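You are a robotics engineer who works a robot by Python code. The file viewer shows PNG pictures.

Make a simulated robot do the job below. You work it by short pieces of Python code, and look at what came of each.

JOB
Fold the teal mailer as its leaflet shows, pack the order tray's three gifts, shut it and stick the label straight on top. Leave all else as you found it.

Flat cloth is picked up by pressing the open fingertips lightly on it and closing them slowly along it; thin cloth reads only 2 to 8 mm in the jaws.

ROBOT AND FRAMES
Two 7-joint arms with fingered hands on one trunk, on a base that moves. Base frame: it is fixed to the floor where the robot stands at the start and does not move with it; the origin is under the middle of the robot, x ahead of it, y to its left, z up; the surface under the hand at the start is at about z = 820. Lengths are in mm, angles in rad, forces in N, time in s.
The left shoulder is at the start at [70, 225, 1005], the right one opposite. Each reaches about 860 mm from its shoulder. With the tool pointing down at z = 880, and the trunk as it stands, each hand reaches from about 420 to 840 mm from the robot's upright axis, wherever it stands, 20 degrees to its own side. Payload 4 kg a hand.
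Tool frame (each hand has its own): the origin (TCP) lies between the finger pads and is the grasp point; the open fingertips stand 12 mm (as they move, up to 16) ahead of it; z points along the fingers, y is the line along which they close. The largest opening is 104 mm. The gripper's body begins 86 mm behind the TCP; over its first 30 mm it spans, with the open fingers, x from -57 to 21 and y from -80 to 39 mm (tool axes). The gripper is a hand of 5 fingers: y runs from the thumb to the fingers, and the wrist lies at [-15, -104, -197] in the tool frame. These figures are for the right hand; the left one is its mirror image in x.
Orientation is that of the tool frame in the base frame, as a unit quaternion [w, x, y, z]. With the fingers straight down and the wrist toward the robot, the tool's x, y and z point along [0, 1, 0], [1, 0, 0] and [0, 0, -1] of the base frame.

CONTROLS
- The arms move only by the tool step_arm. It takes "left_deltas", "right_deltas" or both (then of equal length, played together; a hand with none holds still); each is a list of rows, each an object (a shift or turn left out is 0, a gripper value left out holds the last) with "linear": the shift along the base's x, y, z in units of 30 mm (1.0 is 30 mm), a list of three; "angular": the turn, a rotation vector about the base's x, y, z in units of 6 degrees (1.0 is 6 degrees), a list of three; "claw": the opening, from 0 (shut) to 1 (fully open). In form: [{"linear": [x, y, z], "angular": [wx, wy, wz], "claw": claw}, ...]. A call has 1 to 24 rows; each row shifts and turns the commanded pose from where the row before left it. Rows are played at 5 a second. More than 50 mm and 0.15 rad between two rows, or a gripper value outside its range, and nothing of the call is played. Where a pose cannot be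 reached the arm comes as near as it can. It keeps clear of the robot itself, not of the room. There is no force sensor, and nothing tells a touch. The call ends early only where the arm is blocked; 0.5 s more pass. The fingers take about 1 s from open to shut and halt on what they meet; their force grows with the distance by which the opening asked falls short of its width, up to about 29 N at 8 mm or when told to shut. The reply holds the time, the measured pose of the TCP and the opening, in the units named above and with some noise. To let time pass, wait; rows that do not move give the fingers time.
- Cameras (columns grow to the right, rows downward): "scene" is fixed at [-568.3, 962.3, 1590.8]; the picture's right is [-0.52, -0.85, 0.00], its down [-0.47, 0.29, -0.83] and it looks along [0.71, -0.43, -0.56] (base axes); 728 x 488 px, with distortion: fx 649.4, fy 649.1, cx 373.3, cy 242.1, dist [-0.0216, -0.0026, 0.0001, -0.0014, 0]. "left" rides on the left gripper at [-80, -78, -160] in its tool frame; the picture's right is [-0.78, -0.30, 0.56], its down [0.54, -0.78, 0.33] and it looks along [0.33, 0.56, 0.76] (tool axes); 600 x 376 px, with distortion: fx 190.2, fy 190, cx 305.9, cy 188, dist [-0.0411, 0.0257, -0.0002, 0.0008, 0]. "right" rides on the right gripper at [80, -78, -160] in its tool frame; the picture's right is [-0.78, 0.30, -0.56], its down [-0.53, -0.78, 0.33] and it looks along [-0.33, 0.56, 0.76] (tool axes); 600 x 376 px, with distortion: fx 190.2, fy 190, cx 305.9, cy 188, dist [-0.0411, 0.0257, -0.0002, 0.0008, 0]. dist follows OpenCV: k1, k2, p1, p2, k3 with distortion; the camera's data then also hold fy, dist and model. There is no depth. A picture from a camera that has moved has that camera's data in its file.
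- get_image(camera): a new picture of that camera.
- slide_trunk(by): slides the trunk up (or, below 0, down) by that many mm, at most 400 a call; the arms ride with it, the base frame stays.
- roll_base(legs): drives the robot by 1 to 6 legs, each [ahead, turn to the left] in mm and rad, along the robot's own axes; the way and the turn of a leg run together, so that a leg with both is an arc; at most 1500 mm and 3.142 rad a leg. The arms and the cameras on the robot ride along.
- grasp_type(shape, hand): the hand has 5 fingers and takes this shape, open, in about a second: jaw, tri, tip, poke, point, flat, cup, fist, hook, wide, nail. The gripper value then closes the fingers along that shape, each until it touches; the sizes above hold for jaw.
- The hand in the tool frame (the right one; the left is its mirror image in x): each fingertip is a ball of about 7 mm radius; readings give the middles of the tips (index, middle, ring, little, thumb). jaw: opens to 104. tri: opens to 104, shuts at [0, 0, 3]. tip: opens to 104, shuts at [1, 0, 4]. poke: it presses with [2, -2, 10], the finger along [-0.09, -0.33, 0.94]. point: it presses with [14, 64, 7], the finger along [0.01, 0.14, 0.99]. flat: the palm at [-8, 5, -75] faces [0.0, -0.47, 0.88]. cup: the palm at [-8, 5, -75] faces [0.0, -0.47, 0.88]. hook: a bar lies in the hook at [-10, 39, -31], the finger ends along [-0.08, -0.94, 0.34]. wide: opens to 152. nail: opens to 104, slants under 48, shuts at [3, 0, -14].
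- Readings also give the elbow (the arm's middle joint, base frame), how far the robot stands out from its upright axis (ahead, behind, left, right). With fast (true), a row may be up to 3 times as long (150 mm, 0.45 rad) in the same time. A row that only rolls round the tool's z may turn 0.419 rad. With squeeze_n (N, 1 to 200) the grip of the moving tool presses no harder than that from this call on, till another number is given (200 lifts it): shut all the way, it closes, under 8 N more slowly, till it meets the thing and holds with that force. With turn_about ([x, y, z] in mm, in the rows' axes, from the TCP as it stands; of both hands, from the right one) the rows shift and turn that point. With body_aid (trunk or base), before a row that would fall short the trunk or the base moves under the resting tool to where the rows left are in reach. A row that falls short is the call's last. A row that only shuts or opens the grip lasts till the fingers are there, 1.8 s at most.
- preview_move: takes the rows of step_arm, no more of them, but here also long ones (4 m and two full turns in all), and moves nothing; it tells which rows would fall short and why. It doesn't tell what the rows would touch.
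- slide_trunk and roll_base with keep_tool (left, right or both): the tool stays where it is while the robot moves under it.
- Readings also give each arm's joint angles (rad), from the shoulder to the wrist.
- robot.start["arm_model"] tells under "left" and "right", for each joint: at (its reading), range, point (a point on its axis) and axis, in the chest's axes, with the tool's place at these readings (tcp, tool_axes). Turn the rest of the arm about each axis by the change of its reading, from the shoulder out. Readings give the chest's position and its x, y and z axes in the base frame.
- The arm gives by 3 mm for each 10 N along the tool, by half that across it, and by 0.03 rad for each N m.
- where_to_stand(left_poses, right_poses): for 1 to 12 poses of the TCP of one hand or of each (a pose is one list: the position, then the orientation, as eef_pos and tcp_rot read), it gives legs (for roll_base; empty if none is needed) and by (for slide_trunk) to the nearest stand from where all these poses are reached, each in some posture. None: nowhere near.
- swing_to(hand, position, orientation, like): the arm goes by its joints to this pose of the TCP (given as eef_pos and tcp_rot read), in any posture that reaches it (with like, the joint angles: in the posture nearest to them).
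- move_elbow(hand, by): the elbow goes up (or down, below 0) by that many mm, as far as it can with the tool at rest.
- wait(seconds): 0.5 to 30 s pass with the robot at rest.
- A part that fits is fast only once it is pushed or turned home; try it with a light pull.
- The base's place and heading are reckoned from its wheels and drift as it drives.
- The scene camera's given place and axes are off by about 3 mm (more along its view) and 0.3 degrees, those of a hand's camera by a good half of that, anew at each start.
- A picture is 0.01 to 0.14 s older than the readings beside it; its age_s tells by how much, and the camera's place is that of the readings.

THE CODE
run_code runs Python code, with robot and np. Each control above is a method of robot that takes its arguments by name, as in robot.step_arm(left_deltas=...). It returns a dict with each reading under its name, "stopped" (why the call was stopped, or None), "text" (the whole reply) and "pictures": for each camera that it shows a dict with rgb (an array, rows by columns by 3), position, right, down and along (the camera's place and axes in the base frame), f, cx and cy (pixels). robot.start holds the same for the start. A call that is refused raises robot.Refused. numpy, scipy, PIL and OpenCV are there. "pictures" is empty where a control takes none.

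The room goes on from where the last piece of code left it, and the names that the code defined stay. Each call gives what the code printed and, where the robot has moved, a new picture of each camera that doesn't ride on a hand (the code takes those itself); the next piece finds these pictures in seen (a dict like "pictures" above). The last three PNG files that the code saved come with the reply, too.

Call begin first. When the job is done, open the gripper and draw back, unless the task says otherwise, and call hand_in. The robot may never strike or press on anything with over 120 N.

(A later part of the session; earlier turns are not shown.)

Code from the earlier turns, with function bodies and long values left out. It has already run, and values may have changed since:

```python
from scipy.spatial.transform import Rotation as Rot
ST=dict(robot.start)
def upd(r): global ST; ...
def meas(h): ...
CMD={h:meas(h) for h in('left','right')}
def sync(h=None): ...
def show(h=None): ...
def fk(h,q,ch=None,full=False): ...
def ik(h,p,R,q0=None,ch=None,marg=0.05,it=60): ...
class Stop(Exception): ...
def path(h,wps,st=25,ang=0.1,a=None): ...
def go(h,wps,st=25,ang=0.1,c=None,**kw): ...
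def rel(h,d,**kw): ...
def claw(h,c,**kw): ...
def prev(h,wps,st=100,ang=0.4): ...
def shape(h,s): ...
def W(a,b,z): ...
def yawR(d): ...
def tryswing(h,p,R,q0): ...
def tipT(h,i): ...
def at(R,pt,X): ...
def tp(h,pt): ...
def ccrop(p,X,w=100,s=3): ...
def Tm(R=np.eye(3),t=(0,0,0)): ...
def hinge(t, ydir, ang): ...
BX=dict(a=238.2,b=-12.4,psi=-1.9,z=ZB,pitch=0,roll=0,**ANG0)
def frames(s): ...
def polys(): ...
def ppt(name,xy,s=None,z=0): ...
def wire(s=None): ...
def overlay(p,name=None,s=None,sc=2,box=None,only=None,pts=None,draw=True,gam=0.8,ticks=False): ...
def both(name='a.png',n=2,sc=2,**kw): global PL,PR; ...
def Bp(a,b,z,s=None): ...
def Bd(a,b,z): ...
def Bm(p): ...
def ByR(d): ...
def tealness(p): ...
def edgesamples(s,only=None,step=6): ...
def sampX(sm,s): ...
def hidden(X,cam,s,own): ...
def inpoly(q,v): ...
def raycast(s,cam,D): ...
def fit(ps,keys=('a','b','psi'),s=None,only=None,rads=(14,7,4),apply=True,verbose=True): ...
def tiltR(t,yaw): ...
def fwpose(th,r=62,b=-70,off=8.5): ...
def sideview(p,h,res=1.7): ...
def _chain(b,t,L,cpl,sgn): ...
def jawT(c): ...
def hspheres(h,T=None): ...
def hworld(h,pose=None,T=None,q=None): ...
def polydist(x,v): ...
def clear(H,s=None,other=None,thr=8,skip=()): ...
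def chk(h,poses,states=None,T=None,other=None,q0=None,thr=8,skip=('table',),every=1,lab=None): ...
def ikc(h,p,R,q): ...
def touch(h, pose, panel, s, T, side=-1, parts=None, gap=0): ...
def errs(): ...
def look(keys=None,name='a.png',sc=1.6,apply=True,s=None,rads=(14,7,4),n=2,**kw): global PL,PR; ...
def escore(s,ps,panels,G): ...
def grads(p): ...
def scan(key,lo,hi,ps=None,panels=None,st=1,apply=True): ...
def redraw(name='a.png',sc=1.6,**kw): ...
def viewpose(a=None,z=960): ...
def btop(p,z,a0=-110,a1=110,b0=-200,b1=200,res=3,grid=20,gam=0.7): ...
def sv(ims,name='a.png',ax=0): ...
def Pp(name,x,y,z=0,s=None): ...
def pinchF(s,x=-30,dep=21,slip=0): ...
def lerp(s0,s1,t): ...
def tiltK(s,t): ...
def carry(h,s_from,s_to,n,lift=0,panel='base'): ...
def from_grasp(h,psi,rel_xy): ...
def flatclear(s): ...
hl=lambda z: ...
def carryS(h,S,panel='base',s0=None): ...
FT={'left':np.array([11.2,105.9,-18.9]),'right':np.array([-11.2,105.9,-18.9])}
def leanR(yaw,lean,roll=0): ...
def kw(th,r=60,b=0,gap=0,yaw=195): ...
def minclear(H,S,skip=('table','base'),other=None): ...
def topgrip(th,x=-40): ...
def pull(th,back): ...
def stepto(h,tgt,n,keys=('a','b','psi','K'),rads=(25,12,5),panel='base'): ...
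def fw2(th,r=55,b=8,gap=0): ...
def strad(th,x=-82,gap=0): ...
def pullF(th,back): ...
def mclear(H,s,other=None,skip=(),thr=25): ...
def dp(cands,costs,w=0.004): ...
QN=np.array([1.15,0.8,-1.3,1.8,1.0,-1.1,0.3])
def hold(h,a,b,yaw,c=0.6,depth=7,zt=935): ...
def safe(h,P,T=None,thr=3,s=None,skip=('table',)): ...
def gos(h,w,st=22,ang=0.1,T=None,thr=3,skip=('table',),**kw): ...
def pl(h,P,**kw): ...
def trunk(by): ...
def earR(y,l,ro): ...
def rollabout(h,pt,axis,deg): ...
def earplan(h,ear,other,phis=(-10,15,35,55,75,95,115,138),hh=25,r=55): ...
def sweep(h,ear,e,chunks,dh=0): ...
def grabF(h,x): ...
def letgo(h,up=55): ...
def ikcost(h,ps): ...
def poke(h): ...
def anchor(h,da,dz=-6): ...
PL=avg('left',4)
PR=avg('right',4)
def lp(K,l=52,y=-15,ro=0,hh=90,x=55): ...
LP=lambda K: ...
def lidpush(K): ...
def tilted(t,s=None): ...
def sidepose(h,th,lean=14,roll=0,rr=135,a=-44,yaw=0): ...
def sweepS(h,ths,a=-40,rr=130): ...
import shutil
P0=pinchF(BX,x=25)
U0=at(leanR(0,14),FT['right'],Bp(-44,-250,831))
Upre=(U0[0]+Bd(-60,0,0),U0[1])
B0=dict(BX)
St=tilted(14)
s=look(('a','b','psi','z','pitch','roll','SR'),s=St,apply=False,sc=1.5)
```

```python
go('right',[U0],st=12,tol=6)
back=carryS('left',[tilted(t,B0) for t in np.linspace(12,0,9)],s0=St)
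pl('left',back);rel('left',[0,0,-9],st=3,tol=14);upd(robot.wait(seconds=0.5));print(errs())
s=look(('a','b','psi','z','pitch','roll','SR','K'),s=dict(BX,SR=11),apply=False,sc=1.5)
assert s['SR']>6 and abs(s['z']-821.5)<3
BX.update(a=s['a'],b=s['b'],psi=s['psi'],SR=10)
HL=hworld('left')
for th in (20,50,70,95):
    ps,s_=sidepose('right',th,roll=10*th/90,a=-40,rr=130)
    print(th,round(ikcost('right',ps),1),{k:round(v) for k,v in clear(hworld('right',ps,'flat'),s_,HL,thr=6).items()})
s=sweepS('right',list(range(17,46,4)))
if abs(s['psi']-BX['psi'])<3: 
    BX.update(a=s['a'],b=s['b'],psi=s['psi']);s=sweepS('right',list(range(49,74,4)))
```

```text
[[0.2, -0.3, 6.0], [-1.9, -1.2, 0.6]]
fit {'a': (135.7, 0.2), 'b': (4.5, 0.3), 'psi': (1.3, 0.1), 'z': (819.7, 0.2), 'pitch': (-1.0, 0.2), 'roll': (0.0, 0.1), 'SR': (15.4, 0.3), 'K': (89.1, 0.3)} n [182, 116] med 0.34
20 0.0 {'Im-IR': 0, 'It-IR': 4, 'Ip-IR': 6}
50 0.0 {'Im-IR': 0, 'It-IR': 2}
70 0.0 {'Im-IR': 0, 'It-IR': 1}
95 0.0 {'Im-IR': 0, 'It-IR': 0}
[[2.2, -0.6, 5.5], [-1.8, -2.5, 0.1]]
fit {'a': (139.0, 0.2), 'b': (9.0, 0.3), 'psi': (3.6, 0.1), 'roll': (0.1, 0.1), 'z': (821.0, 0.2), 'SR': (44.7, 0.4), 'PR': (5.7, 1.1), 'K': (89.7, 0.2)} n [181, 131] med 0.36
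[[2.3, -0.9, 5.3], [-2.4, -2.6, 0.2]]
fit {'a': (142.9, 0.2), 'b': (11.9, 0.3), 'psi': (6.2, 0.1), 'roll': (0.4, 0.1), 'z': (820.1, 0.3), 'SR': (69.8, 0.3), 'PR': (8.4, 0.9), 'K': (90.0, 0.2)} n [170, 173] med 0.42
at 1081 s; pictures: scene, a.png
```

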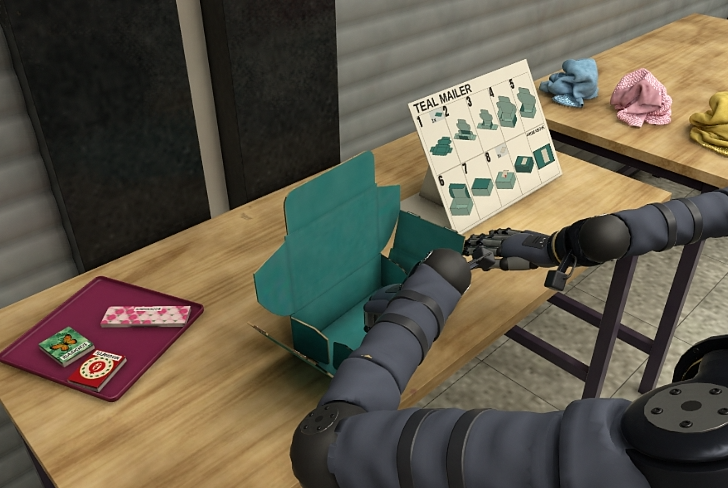

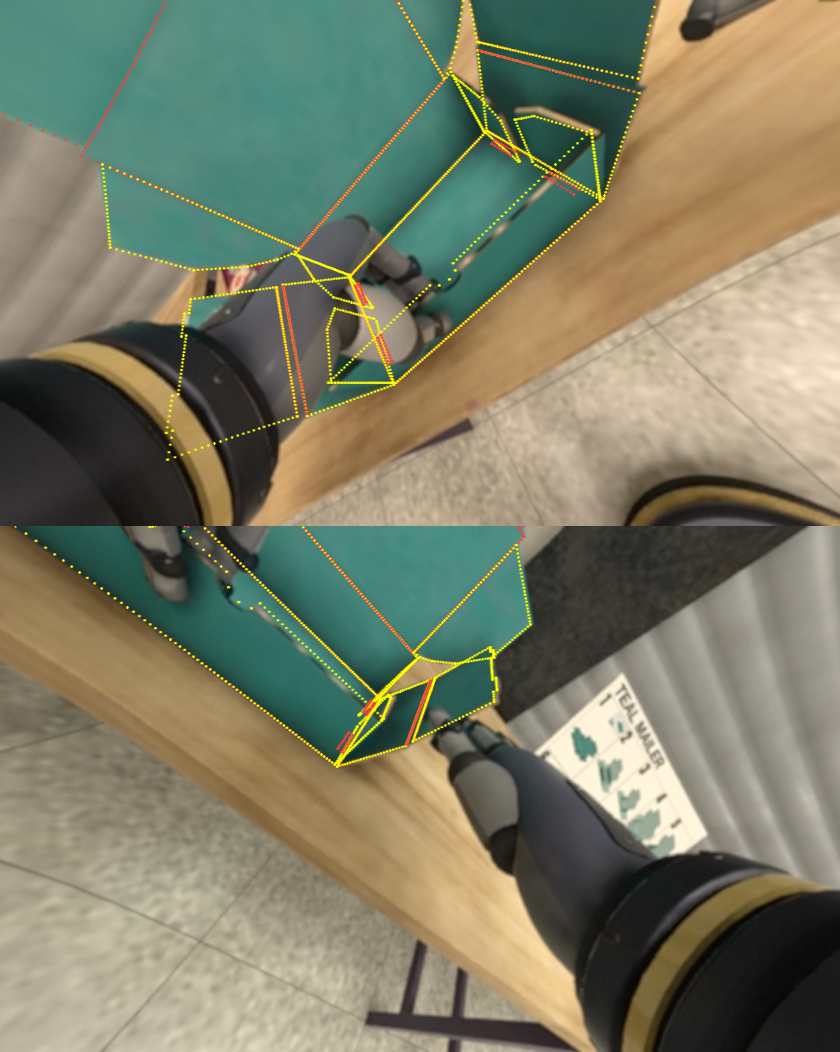

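```python
BX.update(a=s['a'],b=s['b'],psi=s['psi'],K=90);scan('F',75,100,panels=['F','FL','FR'])
s=sweepS('right',[73,73]+list(range(76,98,3)))
shutil.copy('a.png','b.png')
BX.update(a=s['a'],b=s['b'],psi=s['psi'])
pl('right',[sidepose('right',t,roll=10*t/90,a=-42,rr=130)[0] for t in range(91,40,-4)])
rel('right',Bd(-50,-10,0),tol=9)
s=look(('a','b','psi','SR','PR','K'),s=dict(BX,SR=58,PR=2),rads=(30,14,6),apply=True,sc=1.4);scan('F',75,100,panels=['F','FL','FR'])
```

```text
scan F [(85.0, 6.65), (77.0, 3.63), (100.0, 2.48)]
[[2.1, -0.8, 5.3], [-0.7, -1.8, 0.5]]
fit {'a': (143.7, 0.2), 'b': (10.5, 0.2), 'psi': (6.5, 0.1), 'roll': (0.9, 0.2), 'z': (818.0, 0.4), 'SR': (91.2, 0.4), 'PR': (14.9, 0.8), 'K': (90.9, 0.4)} n [162, 131] med 0.53
fit {'a': (142.4, 0.1), 'b': (11.1, 0.3), 'psi': (5.7, 0.1), 'SR': (56.0, 0.3), 'PR': (2.4, 0.7), 'K': (89.9, 0.2)} n [174, 145] med 0.61
scan F [(87.0, 7.4), (75.0, 3.92)]
at 1088 s; pictures: scene, b.png, a.png
```

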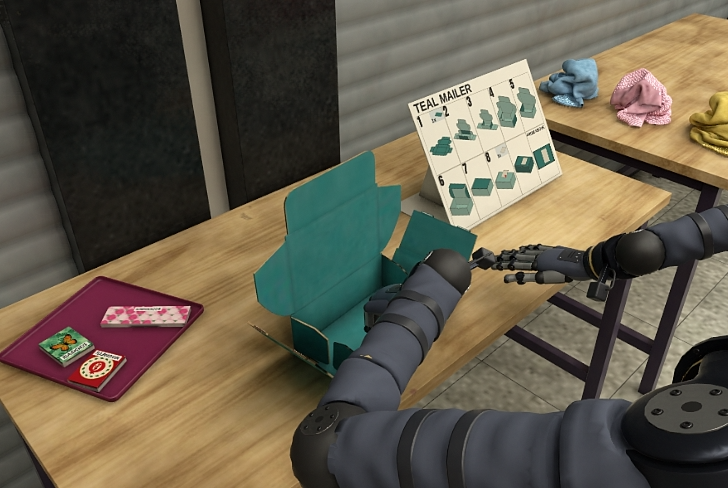

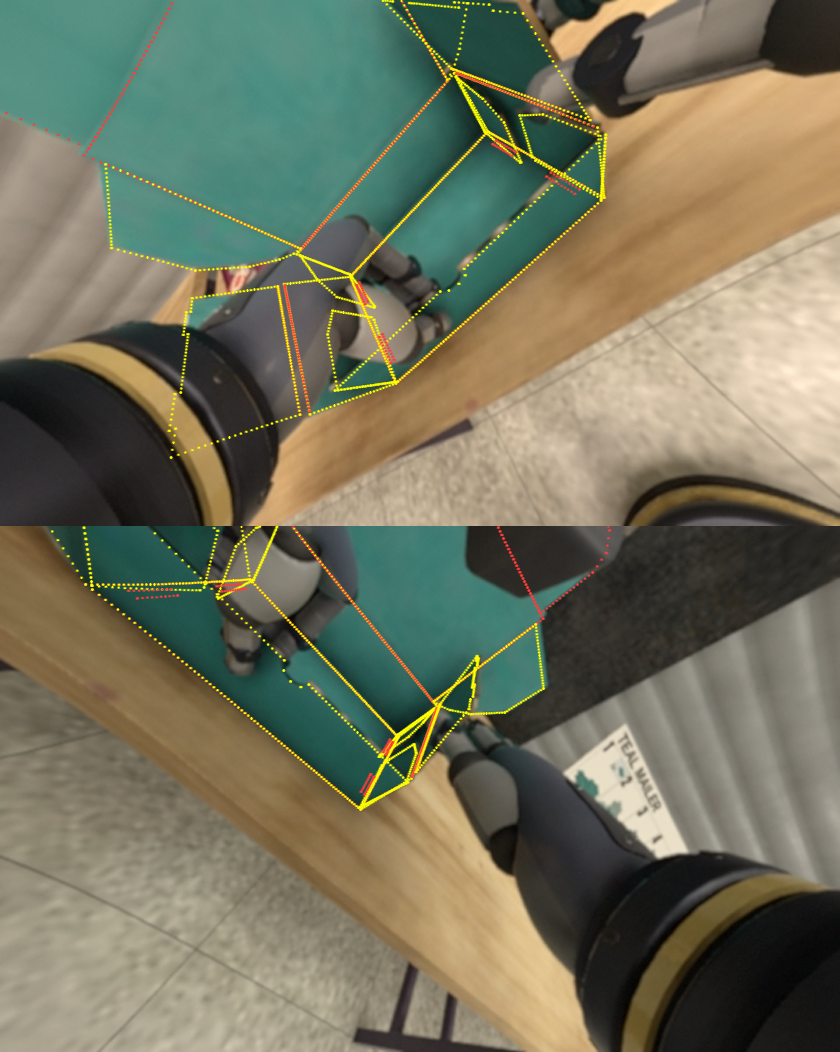

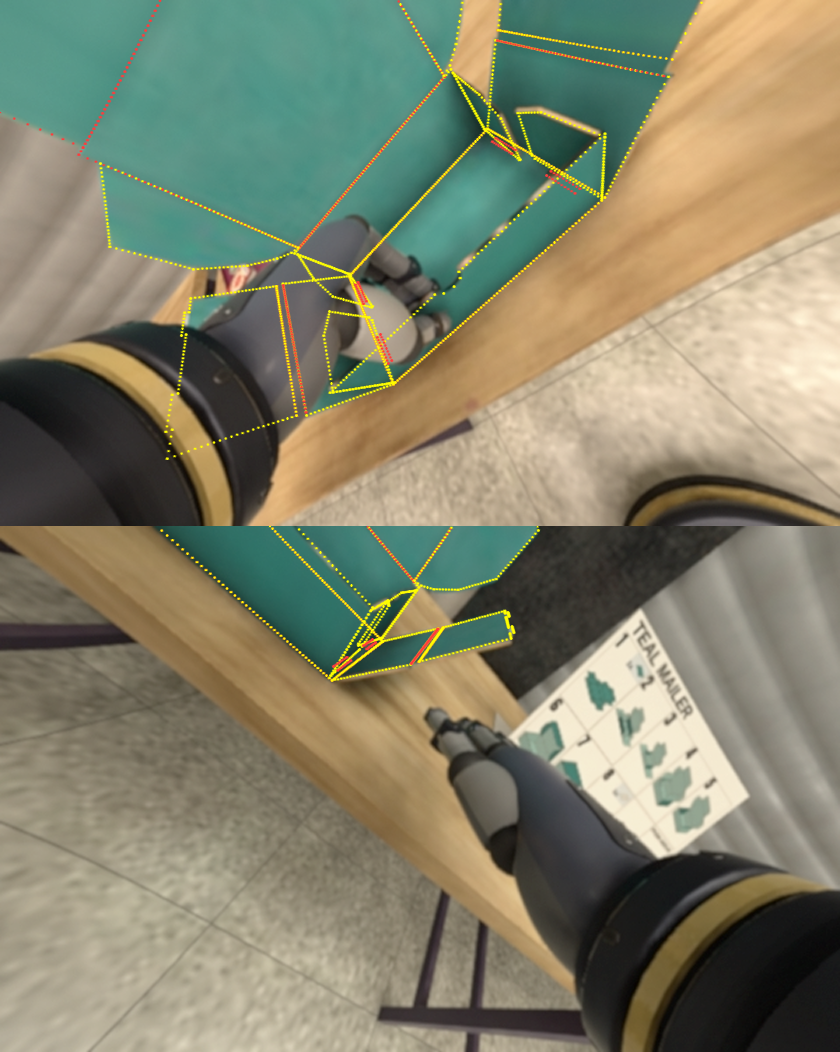

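```python
BX.update(PR=0)
s=fit([PL,PR],keys=('a','b','psi','K','LID'),apply=True)
HL=hworld('left')
def lpf(h,K,l,y,ro,hh,x):
    g=1 if h=='left' else -1
    s=dict(BX,K=K);return at(leanR(y,l,ro),FT[h],Pp('LID',-g*x,hh,9.5,s)),s
res=[]
for x in (50,80):
 for hh in (60,100):
  for l in (10,25,40):
   for y in (0,15,30):
    for ro in (-60,-30,0,30):
        m=99
        for K in (98,90,62):
            ps,s=lpf('right',K,l,y,ro,hh,x);s['K']=min(K,90)
            c=clear(hworld('right',ps,'flat'),s,HL,thr=25,skip=tuple((p,'LID') for p in('It','Mt','Rt','Im','Mm','Rm')))
            m=min([m]+list(c.values()))
        if m>12: res.append((round(m),x,hh,l,y,ro,round(float(max(ikcost('right',lpf('right',K,l,y,ro,hh,x)[0]) for K in (98,62))),1)))
res.sort(key=lambda r:-r[0]+r[-1]);print(res[:15])
print(jawT(1),jawT(0.5),jawT(0))
```

```text
fit {'a': (142.3, 0.1), 'b': (11.5, 0.2), 'psi': (5.7, 0.1), 'K': (89.2, 0.7), 'LID': (-2.0, 1.1)} n [171, 145] med 0.61
[(22, 50, 60, 10, 15, 30, 0.0), (22, 50, 100, 10, 15, 30, 0.0), (18, 50, 100, 10, 15, 0, 0.0), (14, 50, 60, 25, 30, -60, 0.0), (14, 50, 100, 25, 30, -60, 0.0), (13, 50, 60, 25, 30, -30, 0.3)]
[[6, 59, 4], [-11, 59, 4], [-28, 60, 0], [-43, 61, -18], [0, -60, 3]] [[6, 33.0, 4], [-11, 33.0, 4], [-28, 34.0, 0], [-43, 35.0, -12], [0, -34.0, 3]] [[6, 7, 4], [-11, 7, 4], [-28, 8, 0], [-43, 9, -12], [0, -8, 3]]
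at 1088 s; pictures: none, as the robot has not moved
```

```python
LP=lambda K:lpf('right',K,10,15,30,100,50)[0]
P0=LP(102)
p=CMD['right'][0]
w=[p+Bd(-20,0,60),(P0[0]+Bd(-60,-80,20),P0[1]),P0]
gos('right',w,T='flat');show('right')
def lidpush(K,h='right'):
    pl(h,[LP(k) for k in np.linspace(98,K,11)]);upd(robot.wait(seconds=0.7));print(errs())
    s=look(('a','b','psi','K','LID'),apply=False,s=dict(BX,K=K+2,LID=-2),sc=1.3,name='b.png',n=1)
    pl(h,[LP(k) for k in np.linspace(K,102,11)]);upd(robot.wait(seconds=2))
    look(('a','b','psi','K','LID'),sc=1.3,s=dict(BX,K=84,LID=-2),rads=(25,12,5))
lidpush(62)
```

```text
right pos [108.7 450.  972. ] err [-0.9 -4.2  0.6] rerr [ 0.1  0.2 -0.1] grip 0.1 elbow [-90.6, 26.4, 1081.3] q [1.049, 0.675, -1.157, 1.826, 0.841, -0.902, 1.121]
[[2.0, -0.9, 5.1], [0.2, -1.8, 2.2]]
fit {'a': (142.6, 0.1), 'b': (10.8, 0.3), 'psi': (5.8, 0.1), 'K': (61.7, 0.6), 'LID': (-0.1, 0.9)} n [187, 122] med 0.44
fit {'a': (142.0, 0.1), 'b': (10.0, 0.3), 'psi': (6.0, 0.1), 'K': (74.3, 0.6), 'LID': (-2.5, 1.0)} n [181, 181] med 0.63
at 1100 s; pictures: scene, b.png, a.png
```

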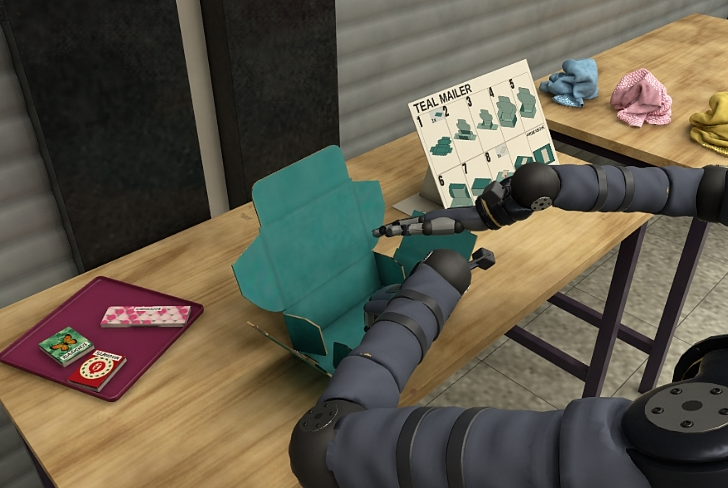

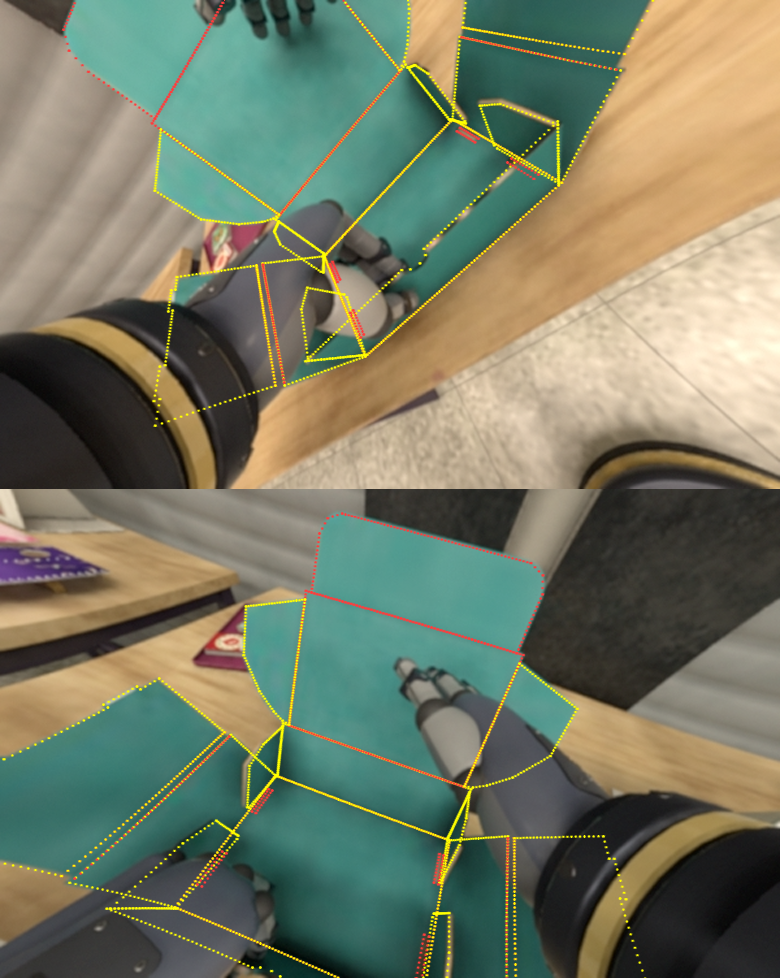

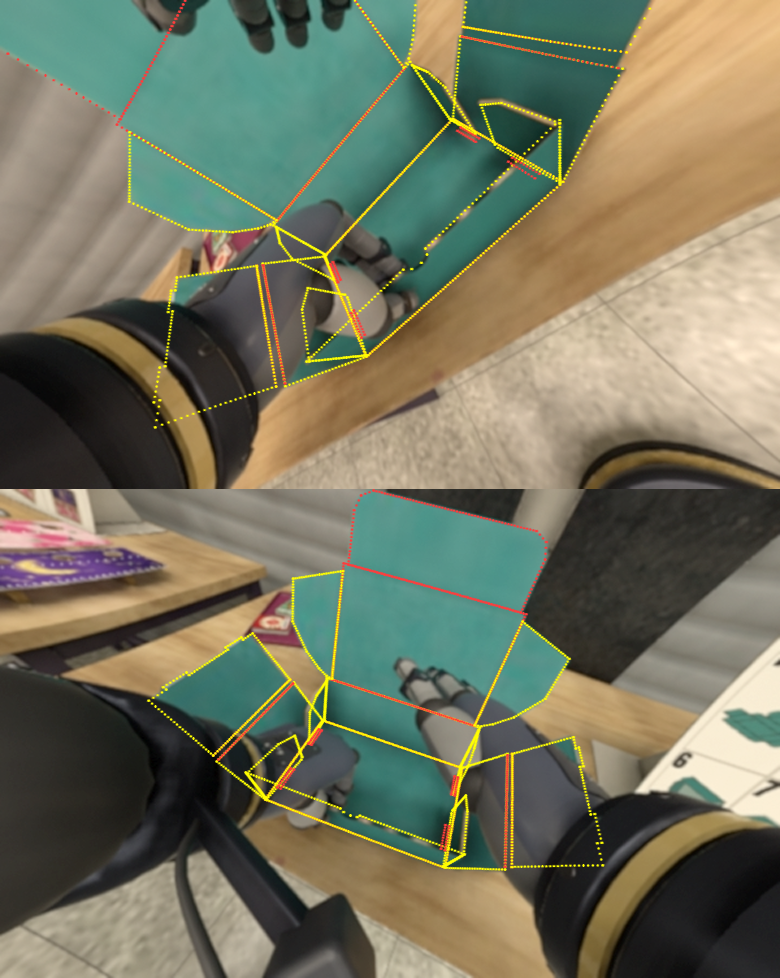

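```python
P0=LP(102)
gos('right',[(P0[0]+Bd(-60,-80,20),P0[1]),(W(0,-260,1010),yawR(30))],T='flat')
shape('right','jaw');claw('right',0.7);sync('right')
def sideR(h,lean,dy=0): 
    g=1 if h=='left' else -1
    return leanR(-g*(90-dy),lean)
def roll_state(h,S,ph,base=None):
    X='L' if h=='left' else 'R';return dict(base or BX,**{'S'+X:S,'P'+X:ph*0.53,'I'+X:ph*0.47})
def jt(h,c):
    T=np.array(jawT(c),float)
    if h=='left': T[:,0]*=-1
    return T
def rollpose(h,S,ph,lean,c,rf,a0=-8,dy=0,base=None):
    g=1 if h=='left' else -1;X='L' if g>0 else 'R';s=roll_state(h,S,ph,base)
    T=jt(h,c);pt=(T[0]+T[1])/2
    ps=at(sideR(h,lean,dy),pt,Pp('I'+X,g*a0,rf,-8.3,s))
    return ps,s
def pinchpose(h,ph,rf,rt,a0=-8,S=91,base=None,gap=0):
    g=1 if h=='left' else -1;X='L' if g>0 else 'R';s=roll_state(h,S,ph,base)
    Xf=Pp('I'+X,g*a0,rf,-8.3,s);Xt=Pp('S'+X,g*a0,rt,-8.3-gap,s);d=Xf-Xt;L=np.linalg.norm(d)
    c=(L-15)/104;lean=np.degrees(np.arcsin(d[2]/L))
    return lean,c
for ph,rf,rt in [(80,52,55),(90,52,55),(105,52,52),(120,52,48),(135,52,42),(150,52,35),(165,52,29),(180,52,25)]:
    print(ph,np.round(pinchpose('right',ph,rf,rt),2))
```

```text
right jaw [[6.0, 58.4, 2.6], [-11.2, 63.0, 4.0], [-28.2, 65.4, -1.4], [-45.0, 60.9, -21.8], [8.8, -54.1, 4.1]] 99.7
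80 [34.25  0.6 ]
90 [27.13  0.57]
105 [18.48  0.53]
120 [10.78  0.48]
135 [5.26 0.41]
150 [1.83 0.32]
165 [-0.64  0.21]
180 [-2.6   0.08]
at 1105 s; pictures: scene
```

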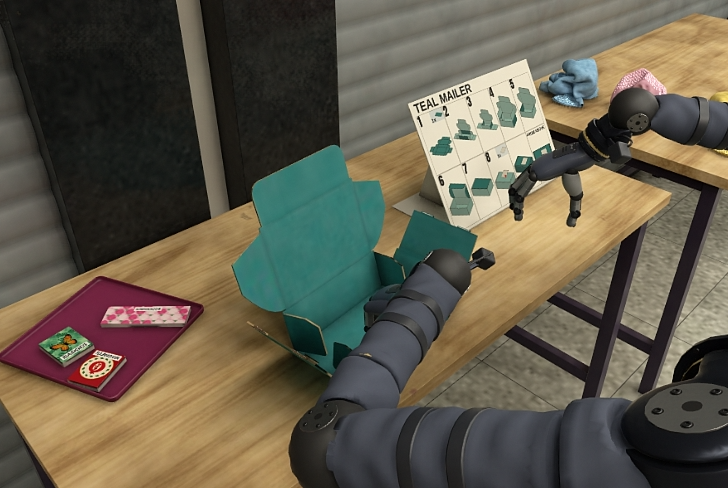

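```python
def rollplan(h,base=None,a0=-8,dy=0,l0=50):
    X='L' if h=='left' else 'R';out=[]
    keys=np.array([(44,0,l0,.72,62),(56,0,l0,.72,62),(75,10,l0-2,.72,60),(91,18,l0-4,.72,58),(91,45,42,.72,55),(91,70,36,.72,53),(91,80,33,.66,52)])
    for u in [0,.5,1,1.25,1.5,1.75,2,2.25,2.5,2.75,3,3.2,3.4,3.6,3.8,4,4.2,4.4,4.6,4.8,5,5.5,6]:
        S,ph,l,c,rf=[np.interp(u,range(len(keys)),keys[:,i]) for i in range(5)]
        ps,s=rollpose(h,S,ph,l,c,rf,a0,dy,base)
        if u<=4: ps=touch(h,ps,'I'+X,s,jawT(c),side=-1,parts=[p+q for p in 'IMRL' for q in 'pmt'])
        out.append((ps,c,s,(round(S),round(ph))))
    for ph in range(87,181,6):
        rt=np.interp(ph,[80,90,105,120,135,150,165,180],[55,55,52,48,42,35,29,25])
        l,c=pinchpose(h,ph,52,rt,a0,base=base,gap=np.interp(ph,[87,105],[3,0]))
        ps,s=rollpose(h,91,ph,l,c,52,a0,dy,base);out.append((ps,c,s,(91,ph)))
    return out
for psi in (6,-10):
    B=dict(BX,psi=psi,a=135,K=80);HLx=hworld('left',carry('left',BX,B,1)[0])
    RP=rollplan('right',B);q=np.array(QN);print('psi',psi)
    for i,(ps,c,s,lab) in enumerate(RP):
        q,e=(ik('right',ps[0],ps[1],q) if i==0 else ikc('right',ps[0],ps[1],q))
        if i%3==0 or i==len(RP)-1:
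            cl=clear(hworld('right',ps,jawT(c),q),s,HLx,thr=10)
            print(lab,round(c,2),q.round(2),round(e,1),fk('right',q,full=True)[2][3].round(),{k:round(v) for k,v in cl.items() if v<6 or '/' in k or 'leaf' in k})
```

```text
psi 6
(44, 0) 0.72 [ 1.15  0.39 -0.83  0.1   2.31 -1.93 -1.96] 104.1 [ -57.  114. 1094.] {'Mm-IR': 0, 'Mt-IR': 0, 'Im-IR': 1, 'Rm-IR': 1, 'It-IR': 2, 'Rt-IR': 2}
(61, 2) 0.72 [ 1.16  0.33 -0.23  0.1   1.72 -1.94 -1.93] 76.1 [ -52.  123. 1102.] {'Mm-IR': 0, 'Mt-IR': 0, 'Im-IR': 1, 'It-IR': 2, 'Rt-IR': 3, 'Rm-IR': 3}
(75, 10) 0.72 [ 1.19  0.27 -0.27  0.1   1.73 -1.88 -1.9 ] 53.0 [ -48.  145. 1108.] {'It-IR': 0, 'Mt-IR': 0, 'Mm-IR': 2, 'Rt-IR': 2, 'Im-IR': 3, 'Rm-IR': 5}
(87, 16) 0.72 [ 1.2   0.22 -0.34  0.1   1.77 -1.83 -1.89] 39.1 [ -46.  164. 1109.] {'It-IR': 0, 'Mt-IR': 0, 'Rt-IR': 3}
(91, 29) 0.72 [ 1.2   0.18 -0.44  0.1   1.84 -1.79 -1.89] 31.6 [ -46.  176. 1109.] {'It-IR': 0, 'Mt-IR': 0, 'Rt-IR': 4}
(91, 45) 0.72 [ 1.21  0.17 -0.57  0.1   1.92 -1.75 -1.9 ] 27.5 [ -47.  185. 1108.] {'Mt-IR': 0, 'It-IR': 0, 'Rt-IR': 4}
(91, 60) 0.72 [ 1.22  0.15 -0.7   0.1   1.99 -1.71 -1.9 ] 23.5 [ -47.  193. 1110.] {'Mt-IR': 0, 'It-IR': 0, 'Rt-IR': 4}
(91, 75) 0.69 [ 1.23  0.13 -0.81  0.08  2.04 -1.67 -1.91] 19.7 [ -47.  201. 1112.] {'Mt-IR': 0, 'It-IR': 0, 'Rt-IR': 4}
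(91, 93) 0.58 [ 1.25  0.1  -0.84  0.12  1.91 -1.59 -1.85] 1.8 [ -46.  210. 1118.] {'Mt-IR': 0, 'It-IR': 0, 'Tt-SR': 2, 'Rt-IR': 4}
(91, 111) 0.52 [ 1.28  0.05 -0.75  0.08  1.65 -1.55 -1.83] 5.2 [ -46.  228. 1129.] {'Tt-SR': 0, 'Mt-IR': 0, 'It-IR': 0, 'Tt-FR': 4, 'Rt-IR': 4}
(91, 129) 0.44 [ 1.29  0.01 -0.71  0.08  1.47 -1.51 -1.79] 9.4 [ -47.  239. 1134.] {'Tt-SR': -1, 'Mt-IR': 0, 'It-IR': 0, 'Rt-IR': 3, 'Tt-FR': 4}
(91, 147) 0.34 [ 1.29 -0.01 -0.66  0.08  1.34 -1.48 -1.76] 10.4 [ -48.  244. 1134.] {'Tt-SR': -1, 'Mt-IR': 0, 'It-IR': 0, 'Rt-IR': 3, 'Tt-FR': 4}
(91, 165) 0.21 [ 1.29 -0.01 -0.62  0.08  1.25 -1.46 -1.76] 10.1 [ -49.  246. 1132.] {'Tt-SR': -1, 'Mt-IR': 0, 'It-IR': 0, 'Rt-IR': 2, 'Tt-FR': 4}
(91, 177) 0.11 [ 1.28 -0.02 -0.61  0.08  1.19 -1.46 -1.75] 10.2 [ -49.  247. 1132.] {'Tt-SR': -1, 'Rt-KR': 0, 'It-IR': 0, 'Mt-IR': 0, 'Rt-IR': 1, 'Mt-KR': 2, 'Lt-KR': 3, 'Lt-IR': 3, 'Tt-FR': 4, 'It-FR': 5}
psi -10
(44, 0) 0.72 [ 0.97  0.53 -0.8   0.43  2.38 -1.83 -1.89] 46.6 [ -88.   63. 1057.] {'Rt-IR': 0, 'Rm-IR': 0, 'Mm-IR': 3, 'Mt-IR': 4, 'Lt-IR': 4}
(61, 2) 0.72 [ 0.96  0.41 -0.3   0.43  1.91 -1.91 -1.79] 26.0 [ -81.   96. 1051.] {'Rt-IR': 0, 'Rm-IR': 0, 'Mm-IR': 2, 'Mt-IR': 3, 'Lt-IR': 4}
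(75, 10) 0.72 [ 1.    0.32 -0.23  0.43  1.8  -1.88 -1.75] 13.8 [ -72.  122. 1056.] {'Rt-IR': 0, 'Mt-IR': 3, 'Rm-IR': 3, 'Mm-IR': 4}
(87, 16) 0.72 [ 1.13  0.23 -0.25  0.2   1.71 -1.85 -1.86] 41.7 [ -53.  156. 1090.] {'Rt-IR': 0, 'Mt-IR': 2}
(91, 29) 0.72 [ 1.16  0.19 -0.27  0.16  1.68 -1.81 -1.87] 2.6 [ -51.  171. 1096.] {'Rt-IR': 0, 'Mt-IR': 1, 'It-IR': 5}
(91, 45) 0.72 [ 1.18  0.17 -0.54  0.12  1.9  -1.75 -1.9 ] 1.6 [ -49.  182. 1102.] {'Mt-IR': 0, 'Rt-IR': 1, 'It-IR': 3}
(91, 60) 0.72 [ 1.19  0.16 -0.68  0.12  1.98 -1.71 -1.9 ] 0.1 [ -49.  190. 1103.] {'Mt-IR': -1, 'Rt-IR': 0, 'It-IR': 1}
(91, 75) 0.69 [ 1.13  0.18 -0.6   0.3   1.85 -1.65 -1.81] 0.0 [ -56.  179. 1083.] {'Mt-IR': -1, 'It-IR': 0, 'Rt-IR': 2}
(91, 93) 0.58 [ 1.08  0.23 -0.71  0.55  1.8  -1.54 -1.64] 0.0 [ -61.  162. 1070.] {'Tt-SR': 0, 'Mt-IR': 0, 'It-IR': 0, 'Rt-IR': 4}
(91, 111) 0.52 [ 1.1   0.26 -0.86  0.67  1.76 -1.46 -1.54] 0.0 [ -60.  154. 1074.] {'Tt-SR': -2, 'It-IR': -1, 'Mt-IR': 1}
(91, 129) 0.44 [ 1.12  0.28 -0.98  0.74  1.73 -1.41 -1.46] 0.0 [ -58.  150. 1080.] {'Tt-SR': -2, 'It-IR': -2, 'Mt-IR': 1}
(91, 147) 0.34 [ 1.13  0.3  -1.07  0.78  1.7  -1.37 -1.41] 0.0 [ -57.  147. 1083.] {'Tt-SR': -2, 'It-IR': -2, 'Mt-IR': 2}
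(91, 165) 0.21 [ 1.14  0.31 -1.11  0.81  1.69 -1.35 -1.38] 0.0 [ -57.  142. 1083.] {'It-IR': -2, 'Tt-SR': -1, 'Mt-IR': 2, 'Tt-FR': 5}
(91, 177) 0.11 [ 1.14  0.32 -1.14  0.84  1.67 -1.34 -1.36] 0.0 [ -57.  138. 1084.] {'It-IR': -3, 'Tt-SR': -1, 'It-FR': 2, 'Mt-IR': 2, 'Tt-FR': 4, 'Mt-KR': 4}
at 1105 s; pictures: none, as the robot has not moved
```

```python
Bsave=dict(BX)
def evalroll(h,B,every=4,dy=0,l0=50,a0=-8):
    o='left' if h=='right' else 'right'
    pl_=carry(o,BX,B,1)[0];sv_=dict(BX);BX.update(B)
    try:
        qo,eo=ik(o,pl_[0],pl_[1],np.array(ST[o+'_joint angles']));print(' holder',qo.round(2),round(eo,1))
        HLx=hworld(o,pl_,None,qo);RP=rollplan(h,None,dy=dy,l0=l0,a0=a0);q=np.array(QN)
        for i,(ps,c,s,lab) in enumerate(RP):
            q,e=(ik(h,ps[0],ps[1],q) if i==0 else ikc(h,ps[0],ps[1],q))
            if i%every==0 or i==len(RP)-1:
                cl=clear(hworld(h,ps,jawT(c),q),s,HLx,thr=15)
                print(' ',lab,round(c,2),q.round(2),round(e,1),round(fk(h,q,full=True)[2][3][2]),{k:round(v) for k,v in cl.items() if v<-1 or '/' in k or 'leaf' in k or ('table' in k)})
    finally: BX.update(sv_)
for psi,a,b in ((-25,150,0),(-40,165,0)):
    print(psi);evalroll('right',dict(BX,psi=psi,a=a,b=b,K=80),every=6)
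```

```text
-25
 holder [ 1.17  0.53 -1.43  1.55  0.94 -0.92  0.5 ] 0.0
  (44, 0) 0.72 [ 0.42  0.86 -0.59  1.24  2.61 -1.07 -1.82] 0.0 1011 {'Tt-table': 14}
  (75, 10) 0.72 [ 0.38  0.48 -0.12  1.41  1.89 -1.17 -1.32] 0.0 944 {}
  (91, 29) 0.72 [ 0.47  0.4  -0.21  1.4   1.74 -1.11 -1.23] 0.0 945 {}
  (91, 60) 0.72 [ 0.53  0.41 -0.32  1.38  1.65 -1.06 -1.16] 0.0 954 {}
  (91, 93) 0.58 [ 0.66  0.45 -0.53  1.38  1.48 -1.04 -0.93] 0.0 981 {}
  (91, 129) 0.44 [ 0.86  0.47 -0.82  1.33  1.34 -1.09 -0.7 ] 0.0 1023 {}
  (91, 165) 0.21 [ 0.95  0.49 -1.    1.29  1.34 -1.1  -0.62] 0.0 1044 {}
  (91, 177) 0.11 [ 0.97  0.5  -1.04  1.29  1.34 -1.1  -0.61] 0.0 1050 {}
-40
 holder [ 1.23  0.51 -1.46  1.32  1.34 -0.81 -0.08] 0.0
  (44, 0) 0.72 [ 1.03  1.19 -1.83  1.71  0.84  0.68  0.26] 0.0 1132 {}
  (75, 10) 0.72 [ 0.91  1.08 -1.43  1.78  0.64  0.32  0.48] 0.0 1104 {}
  (91, 29) 0.72 [ 0.98  0.92 -1.43  1.7   0.52  0.16  0.63] 0.0 1092 {}
  (91, 60) 0.72 [ 1.11  0.85 -1.57  1.65  0.44  0.08  0.77] 0.0 1105 {}
  (91, 93) 0.58 [ 1.48  0.71 -2.    1.6   0.54 -0.02  0.95] 0.0 1177 {}
  (91, 129) 0.44 [ 1.82  0.38 -2.51  1.51  0.32  0.05  1.61] 0.0 1271 {}
  (91, 165) 0.21 [ 1.81  0.33 -2.52  1.45 -0.74  0.16  2.69] 0.0 1267 {}
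  (91, 177) 0.11 [ 1.8   0.33 -2.52  1.44 -0.81  0.19  2.77] 0.0 1267 {}
at 1105 s; pictures: none, as the robot has not moved
```

```python
rel('left',[0,0,8],st=3,tol=12);print(errs())
look(('a','b','psi','K'),sc=1.2,n=1,rads=(25,12,5))
stepto('left',dict(BX,psi=-9,a=146,b=5),5)
stepto('left',dict(BX,psi=-25,a=150,b=0),6)
scan('F',75,100,panels=['F','FL','FR']);scan('SR',40,70,panels=['SR','IR']);scan('SL',40,70,panels=['SL','IL']);redraw(sc=1.4);print(BX,errs())
```

```text
[[0.5, 0.5, -1.4], [1.4, 1.2, 1.7]]
fit {'a': (134.2, 0.1), 'b': (8.0, 0.2), 'psi': (2.7, 0.1), 'K': (75.3, 0.2)} n [193, 254] med 0.37
fit {'a': (144.7, 0.1), 'b': (3.0, 0.2), 'psi': (-10.5, 0.1), 'K': (75.9, 0.2)} n [181, 231] med 0.55
  clear (163, 176) hand yaw -18.2
fit {'a': (149.6, 0.1), 'b': (0.0, 0.2), 'psi': (-25.2, 0.1), 'K': (76.7, 0.2)} n [160, 303] med 0.63
  clear (154, 177) hand yaw -32.7
scan F [(91.0, 9.3), (79.0, 5.36)]
scan SR [(56.0, 6.83), (70.0, 1.82)]
scan SL [(53.0, 2.01)]
{'a': 149.63972210250733, 'b': 0.000860587695260795, 'psi': -25.237896317371096, 'z': 821.5, 'pitch': 0, 'roll': 0, 'F': 91.0, 'K': 76.73487096194677, 'FL': 98, 'FR': 92.0, 'KL': 101.0, 'KR': 97.0, 'SL': 53.0, 'SR': 56.0, 'PL': 0, 'PR': 0, 'IL': 0, 'IR': 0, 'LID': -2.4666273869934647, 'DL': 0, 'DR': 0, 'T': 0} [[-0.6, 1.4, -1.0], [1.4, 1.2, 1.2]]
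at 1109 s; pictures: scene, a.png
```

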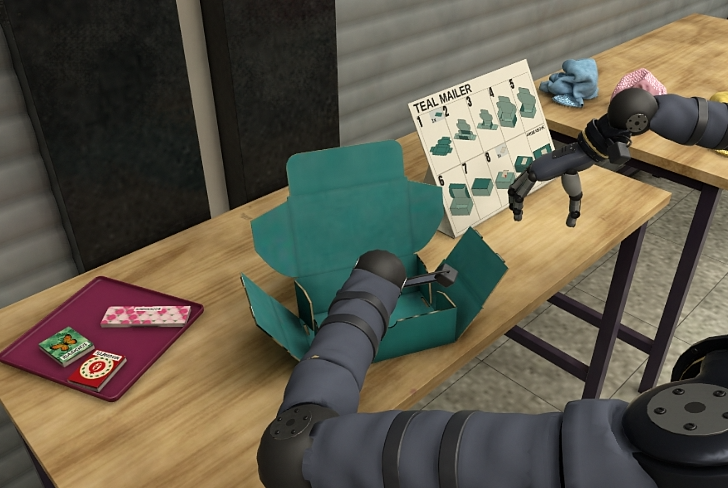

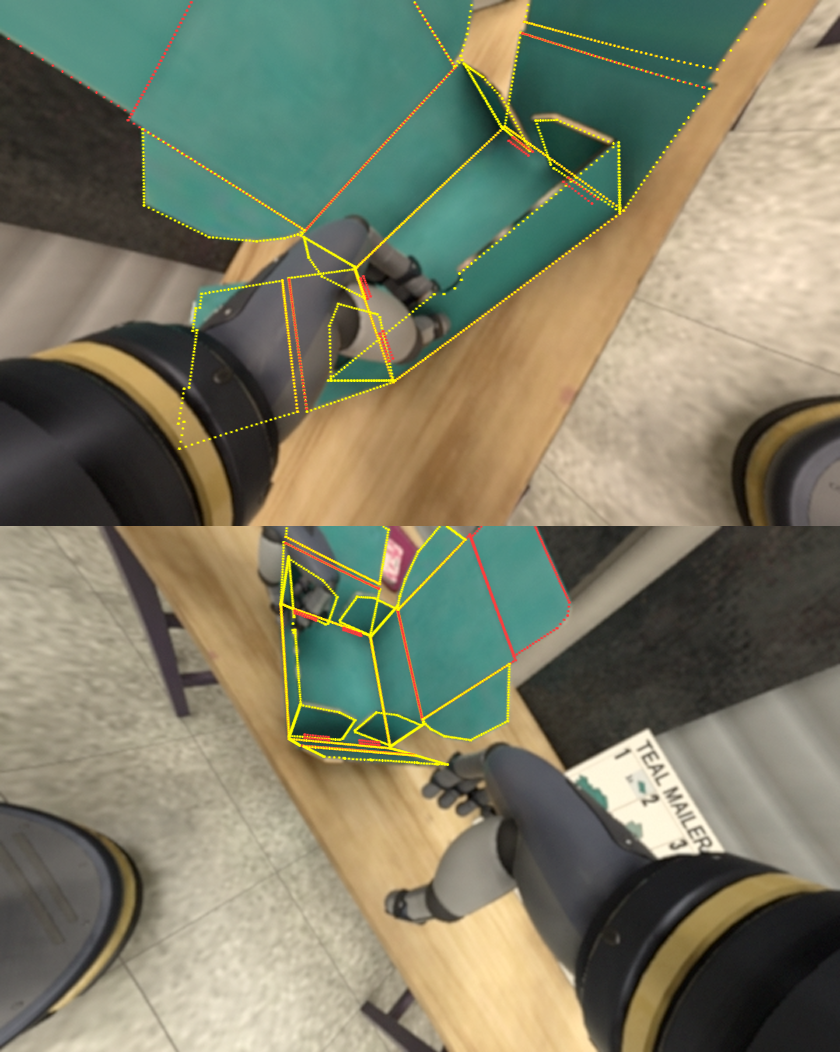

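```python
def playc(h,P,C,tol=12,**kw):
    for i in range(0,len(P),24):
        rows=[];p,R=CMD[h]
        for (p2,R2),c in zip(P[i:i+24],C[i:i+24]):
            d={'linear':[float(x) for x in (p2-p)/30],'angular':[float(x) for x in Rot.from_matrix(R2@R.T).as_rotvec()/np.radians(6)]}
            if c is not None: d['claw']=float(np.clip(c,0,1))
            rows.append(d);p,R=p2,R2
        r=upd(robot.step_arm(**{h+'_deltas':rows},**kw))
        e=np.linalg.norm(meas(h)[0]-p)
        if r['stopped'] or e>tol:
            print('STOP',r['stopped'],round(e,1),r['text'][:400]);sync(h);raise Stop()
        CMD[h]=(p,R)
anchor('left',-4,dz=-8)
RP=rollplan('right');P0=RP[0][0]
w=[(P0[0]+Bd(0,-50,70),P0[1]),(P0[0]+Bd(0,-25,10),P0[1]),P0]
safe('right',path('right',w,20),T=jawT(.72),thr=2)
print(prev('right',w+[RP[i][0] for i in range(4,len(RP),3)]))
```

```text
[[1.4, 1.1, 7.0], [-0.0, 0.3, -0.4]]
fit {'a': (149.6, 0.1), 'b': (-0.7, 0.2), 'psi': (-25.5, 0.1), 'K': (77.1, 0.1)} n [145, 295] med 0.39
scan F [(88.0, 8.95)]
every row is in reach
right fingertips at the last pose, as now bent (base frame): [[145.0, 435.0, 847.0], [161.0, 431.0, 847.0], [178.0, 429.0, 851.0], [193.0, 428.0, 864.0], [132.0, 349.0, 851.0]]
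{'stopped': None, 'text': 'every row is in reach\nright fingertips at the last pose, as now bent (base frame): [[145.0, 435.0, 847.0], [161.0, 431.0, 847.0], [178.0, 429.0, 851.0], [193.0, 428.0, 864.0], [132.0, 349.0, 851.0]]', 'every row is in reach': '', 'right fingertips at the last pose, as now bent (base frame)': [[145.0, 435.0, 847.0], [161.0, 431.0, 847.0], [178.0, 429.0, 851.0], [193.0, 428.0, 864.0], [132.0, 349.0, 851.0]], 'pictures': {}}
at 1111 s; pictures: scene, a.png
```

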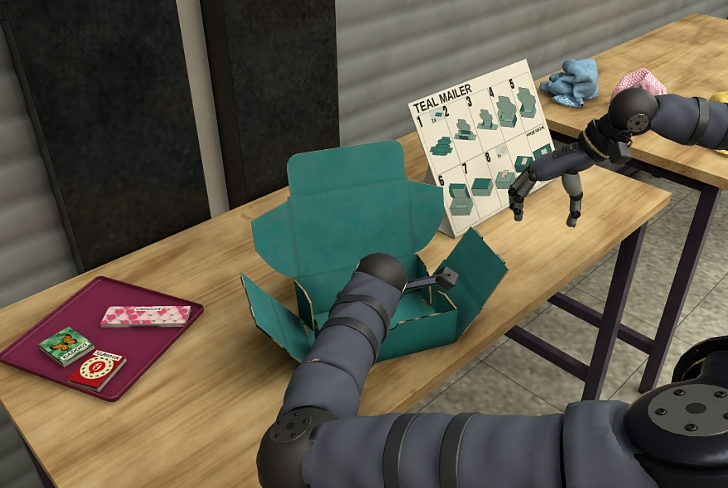

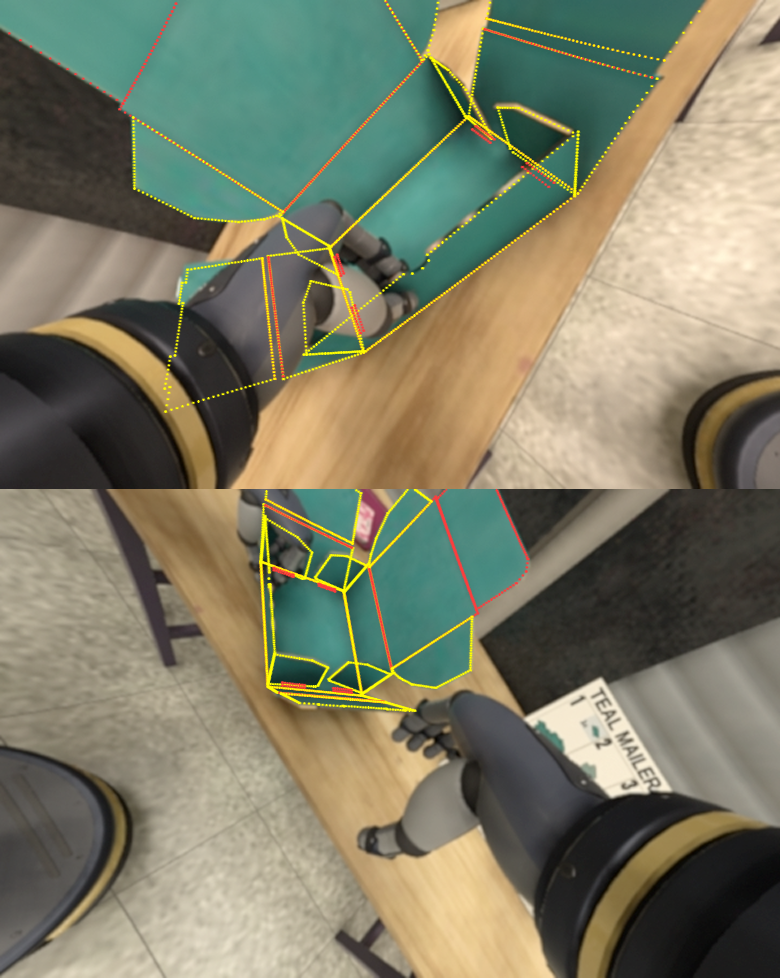

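```python
go('right',w,st=20,c=0.72,tol=9);show('right')
def rollrun(h,RP,i0,i1,name='a.png'):
    X='L' if h=='left' else 'R'
    playc(h,[r[0] for r in RP[i0:i1]],[r[1] for r in RP[i0:i1]]);print(RP[i1-1][3],errs(),ST[h+'_grip_width'],ST[h+'_joint angles'])
    s0=dict(BX,**{k+X:RP[i1-1][2][k+X] for k in 'SPI'})
    s=look(('a','b','psi','K','S'+X,'P'+X,'I'+X),s=s0,apply=False,sc=1.5,n=2,name=name);return s
s=rollrun('right',RP,1,11,'b.png')
if abs(s['psi']-BX['psi'])<4: s=rollrun('right',RP,11,16)
```

```text
right pos [108.3 239.2 879. ] err [ 1.5  1.3 -0.3] rerr [-0.2 -0.1 -0.1] grip 76.0 elbow [-219.6, -35.2, 992.1] q [0.347, 0.784, -0.419, 1.258, 2.447, -1.105, -1.73]
(91, 18) [[1.1, 1.3, 6.9], [1.4, 2.3, 1.0]] 75.9 [0.579, 0.684, -0.625, 1.417, 2.218, -0.82, -1.41]
fit {'a': (149.1, 0.2), 'b': (-1.5, 0.2), 'psi': (-25.7, 0.1), 'K': (77.3, 0.4), 'SR': (94.5, 0.8), 'PR': (-9.6, 10.1), 'IR': (27.4, 9.4)} n [150, 223] med 0.69
(91, 45) [[1.2, 1.4, 6.9], [-0.0, 0.1, 0.4]] 76.8 [0.658, 0.667, -0.733, 1.398, 2.154, -0.768, -1.344]
fit {'a': (149.3, 0.1), 'b': (-0.4, 0.2), 'psi': (-25.6, 0.1), 'K': (77.5, 0.1), 'SR': (89.9, 0.2), 'PR': (29.9, 1.5), 'IR': (12.7, 50.0)} n [211, 233] med 0.57
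at 1118 s; pictures: scene, b.png, a.png
```

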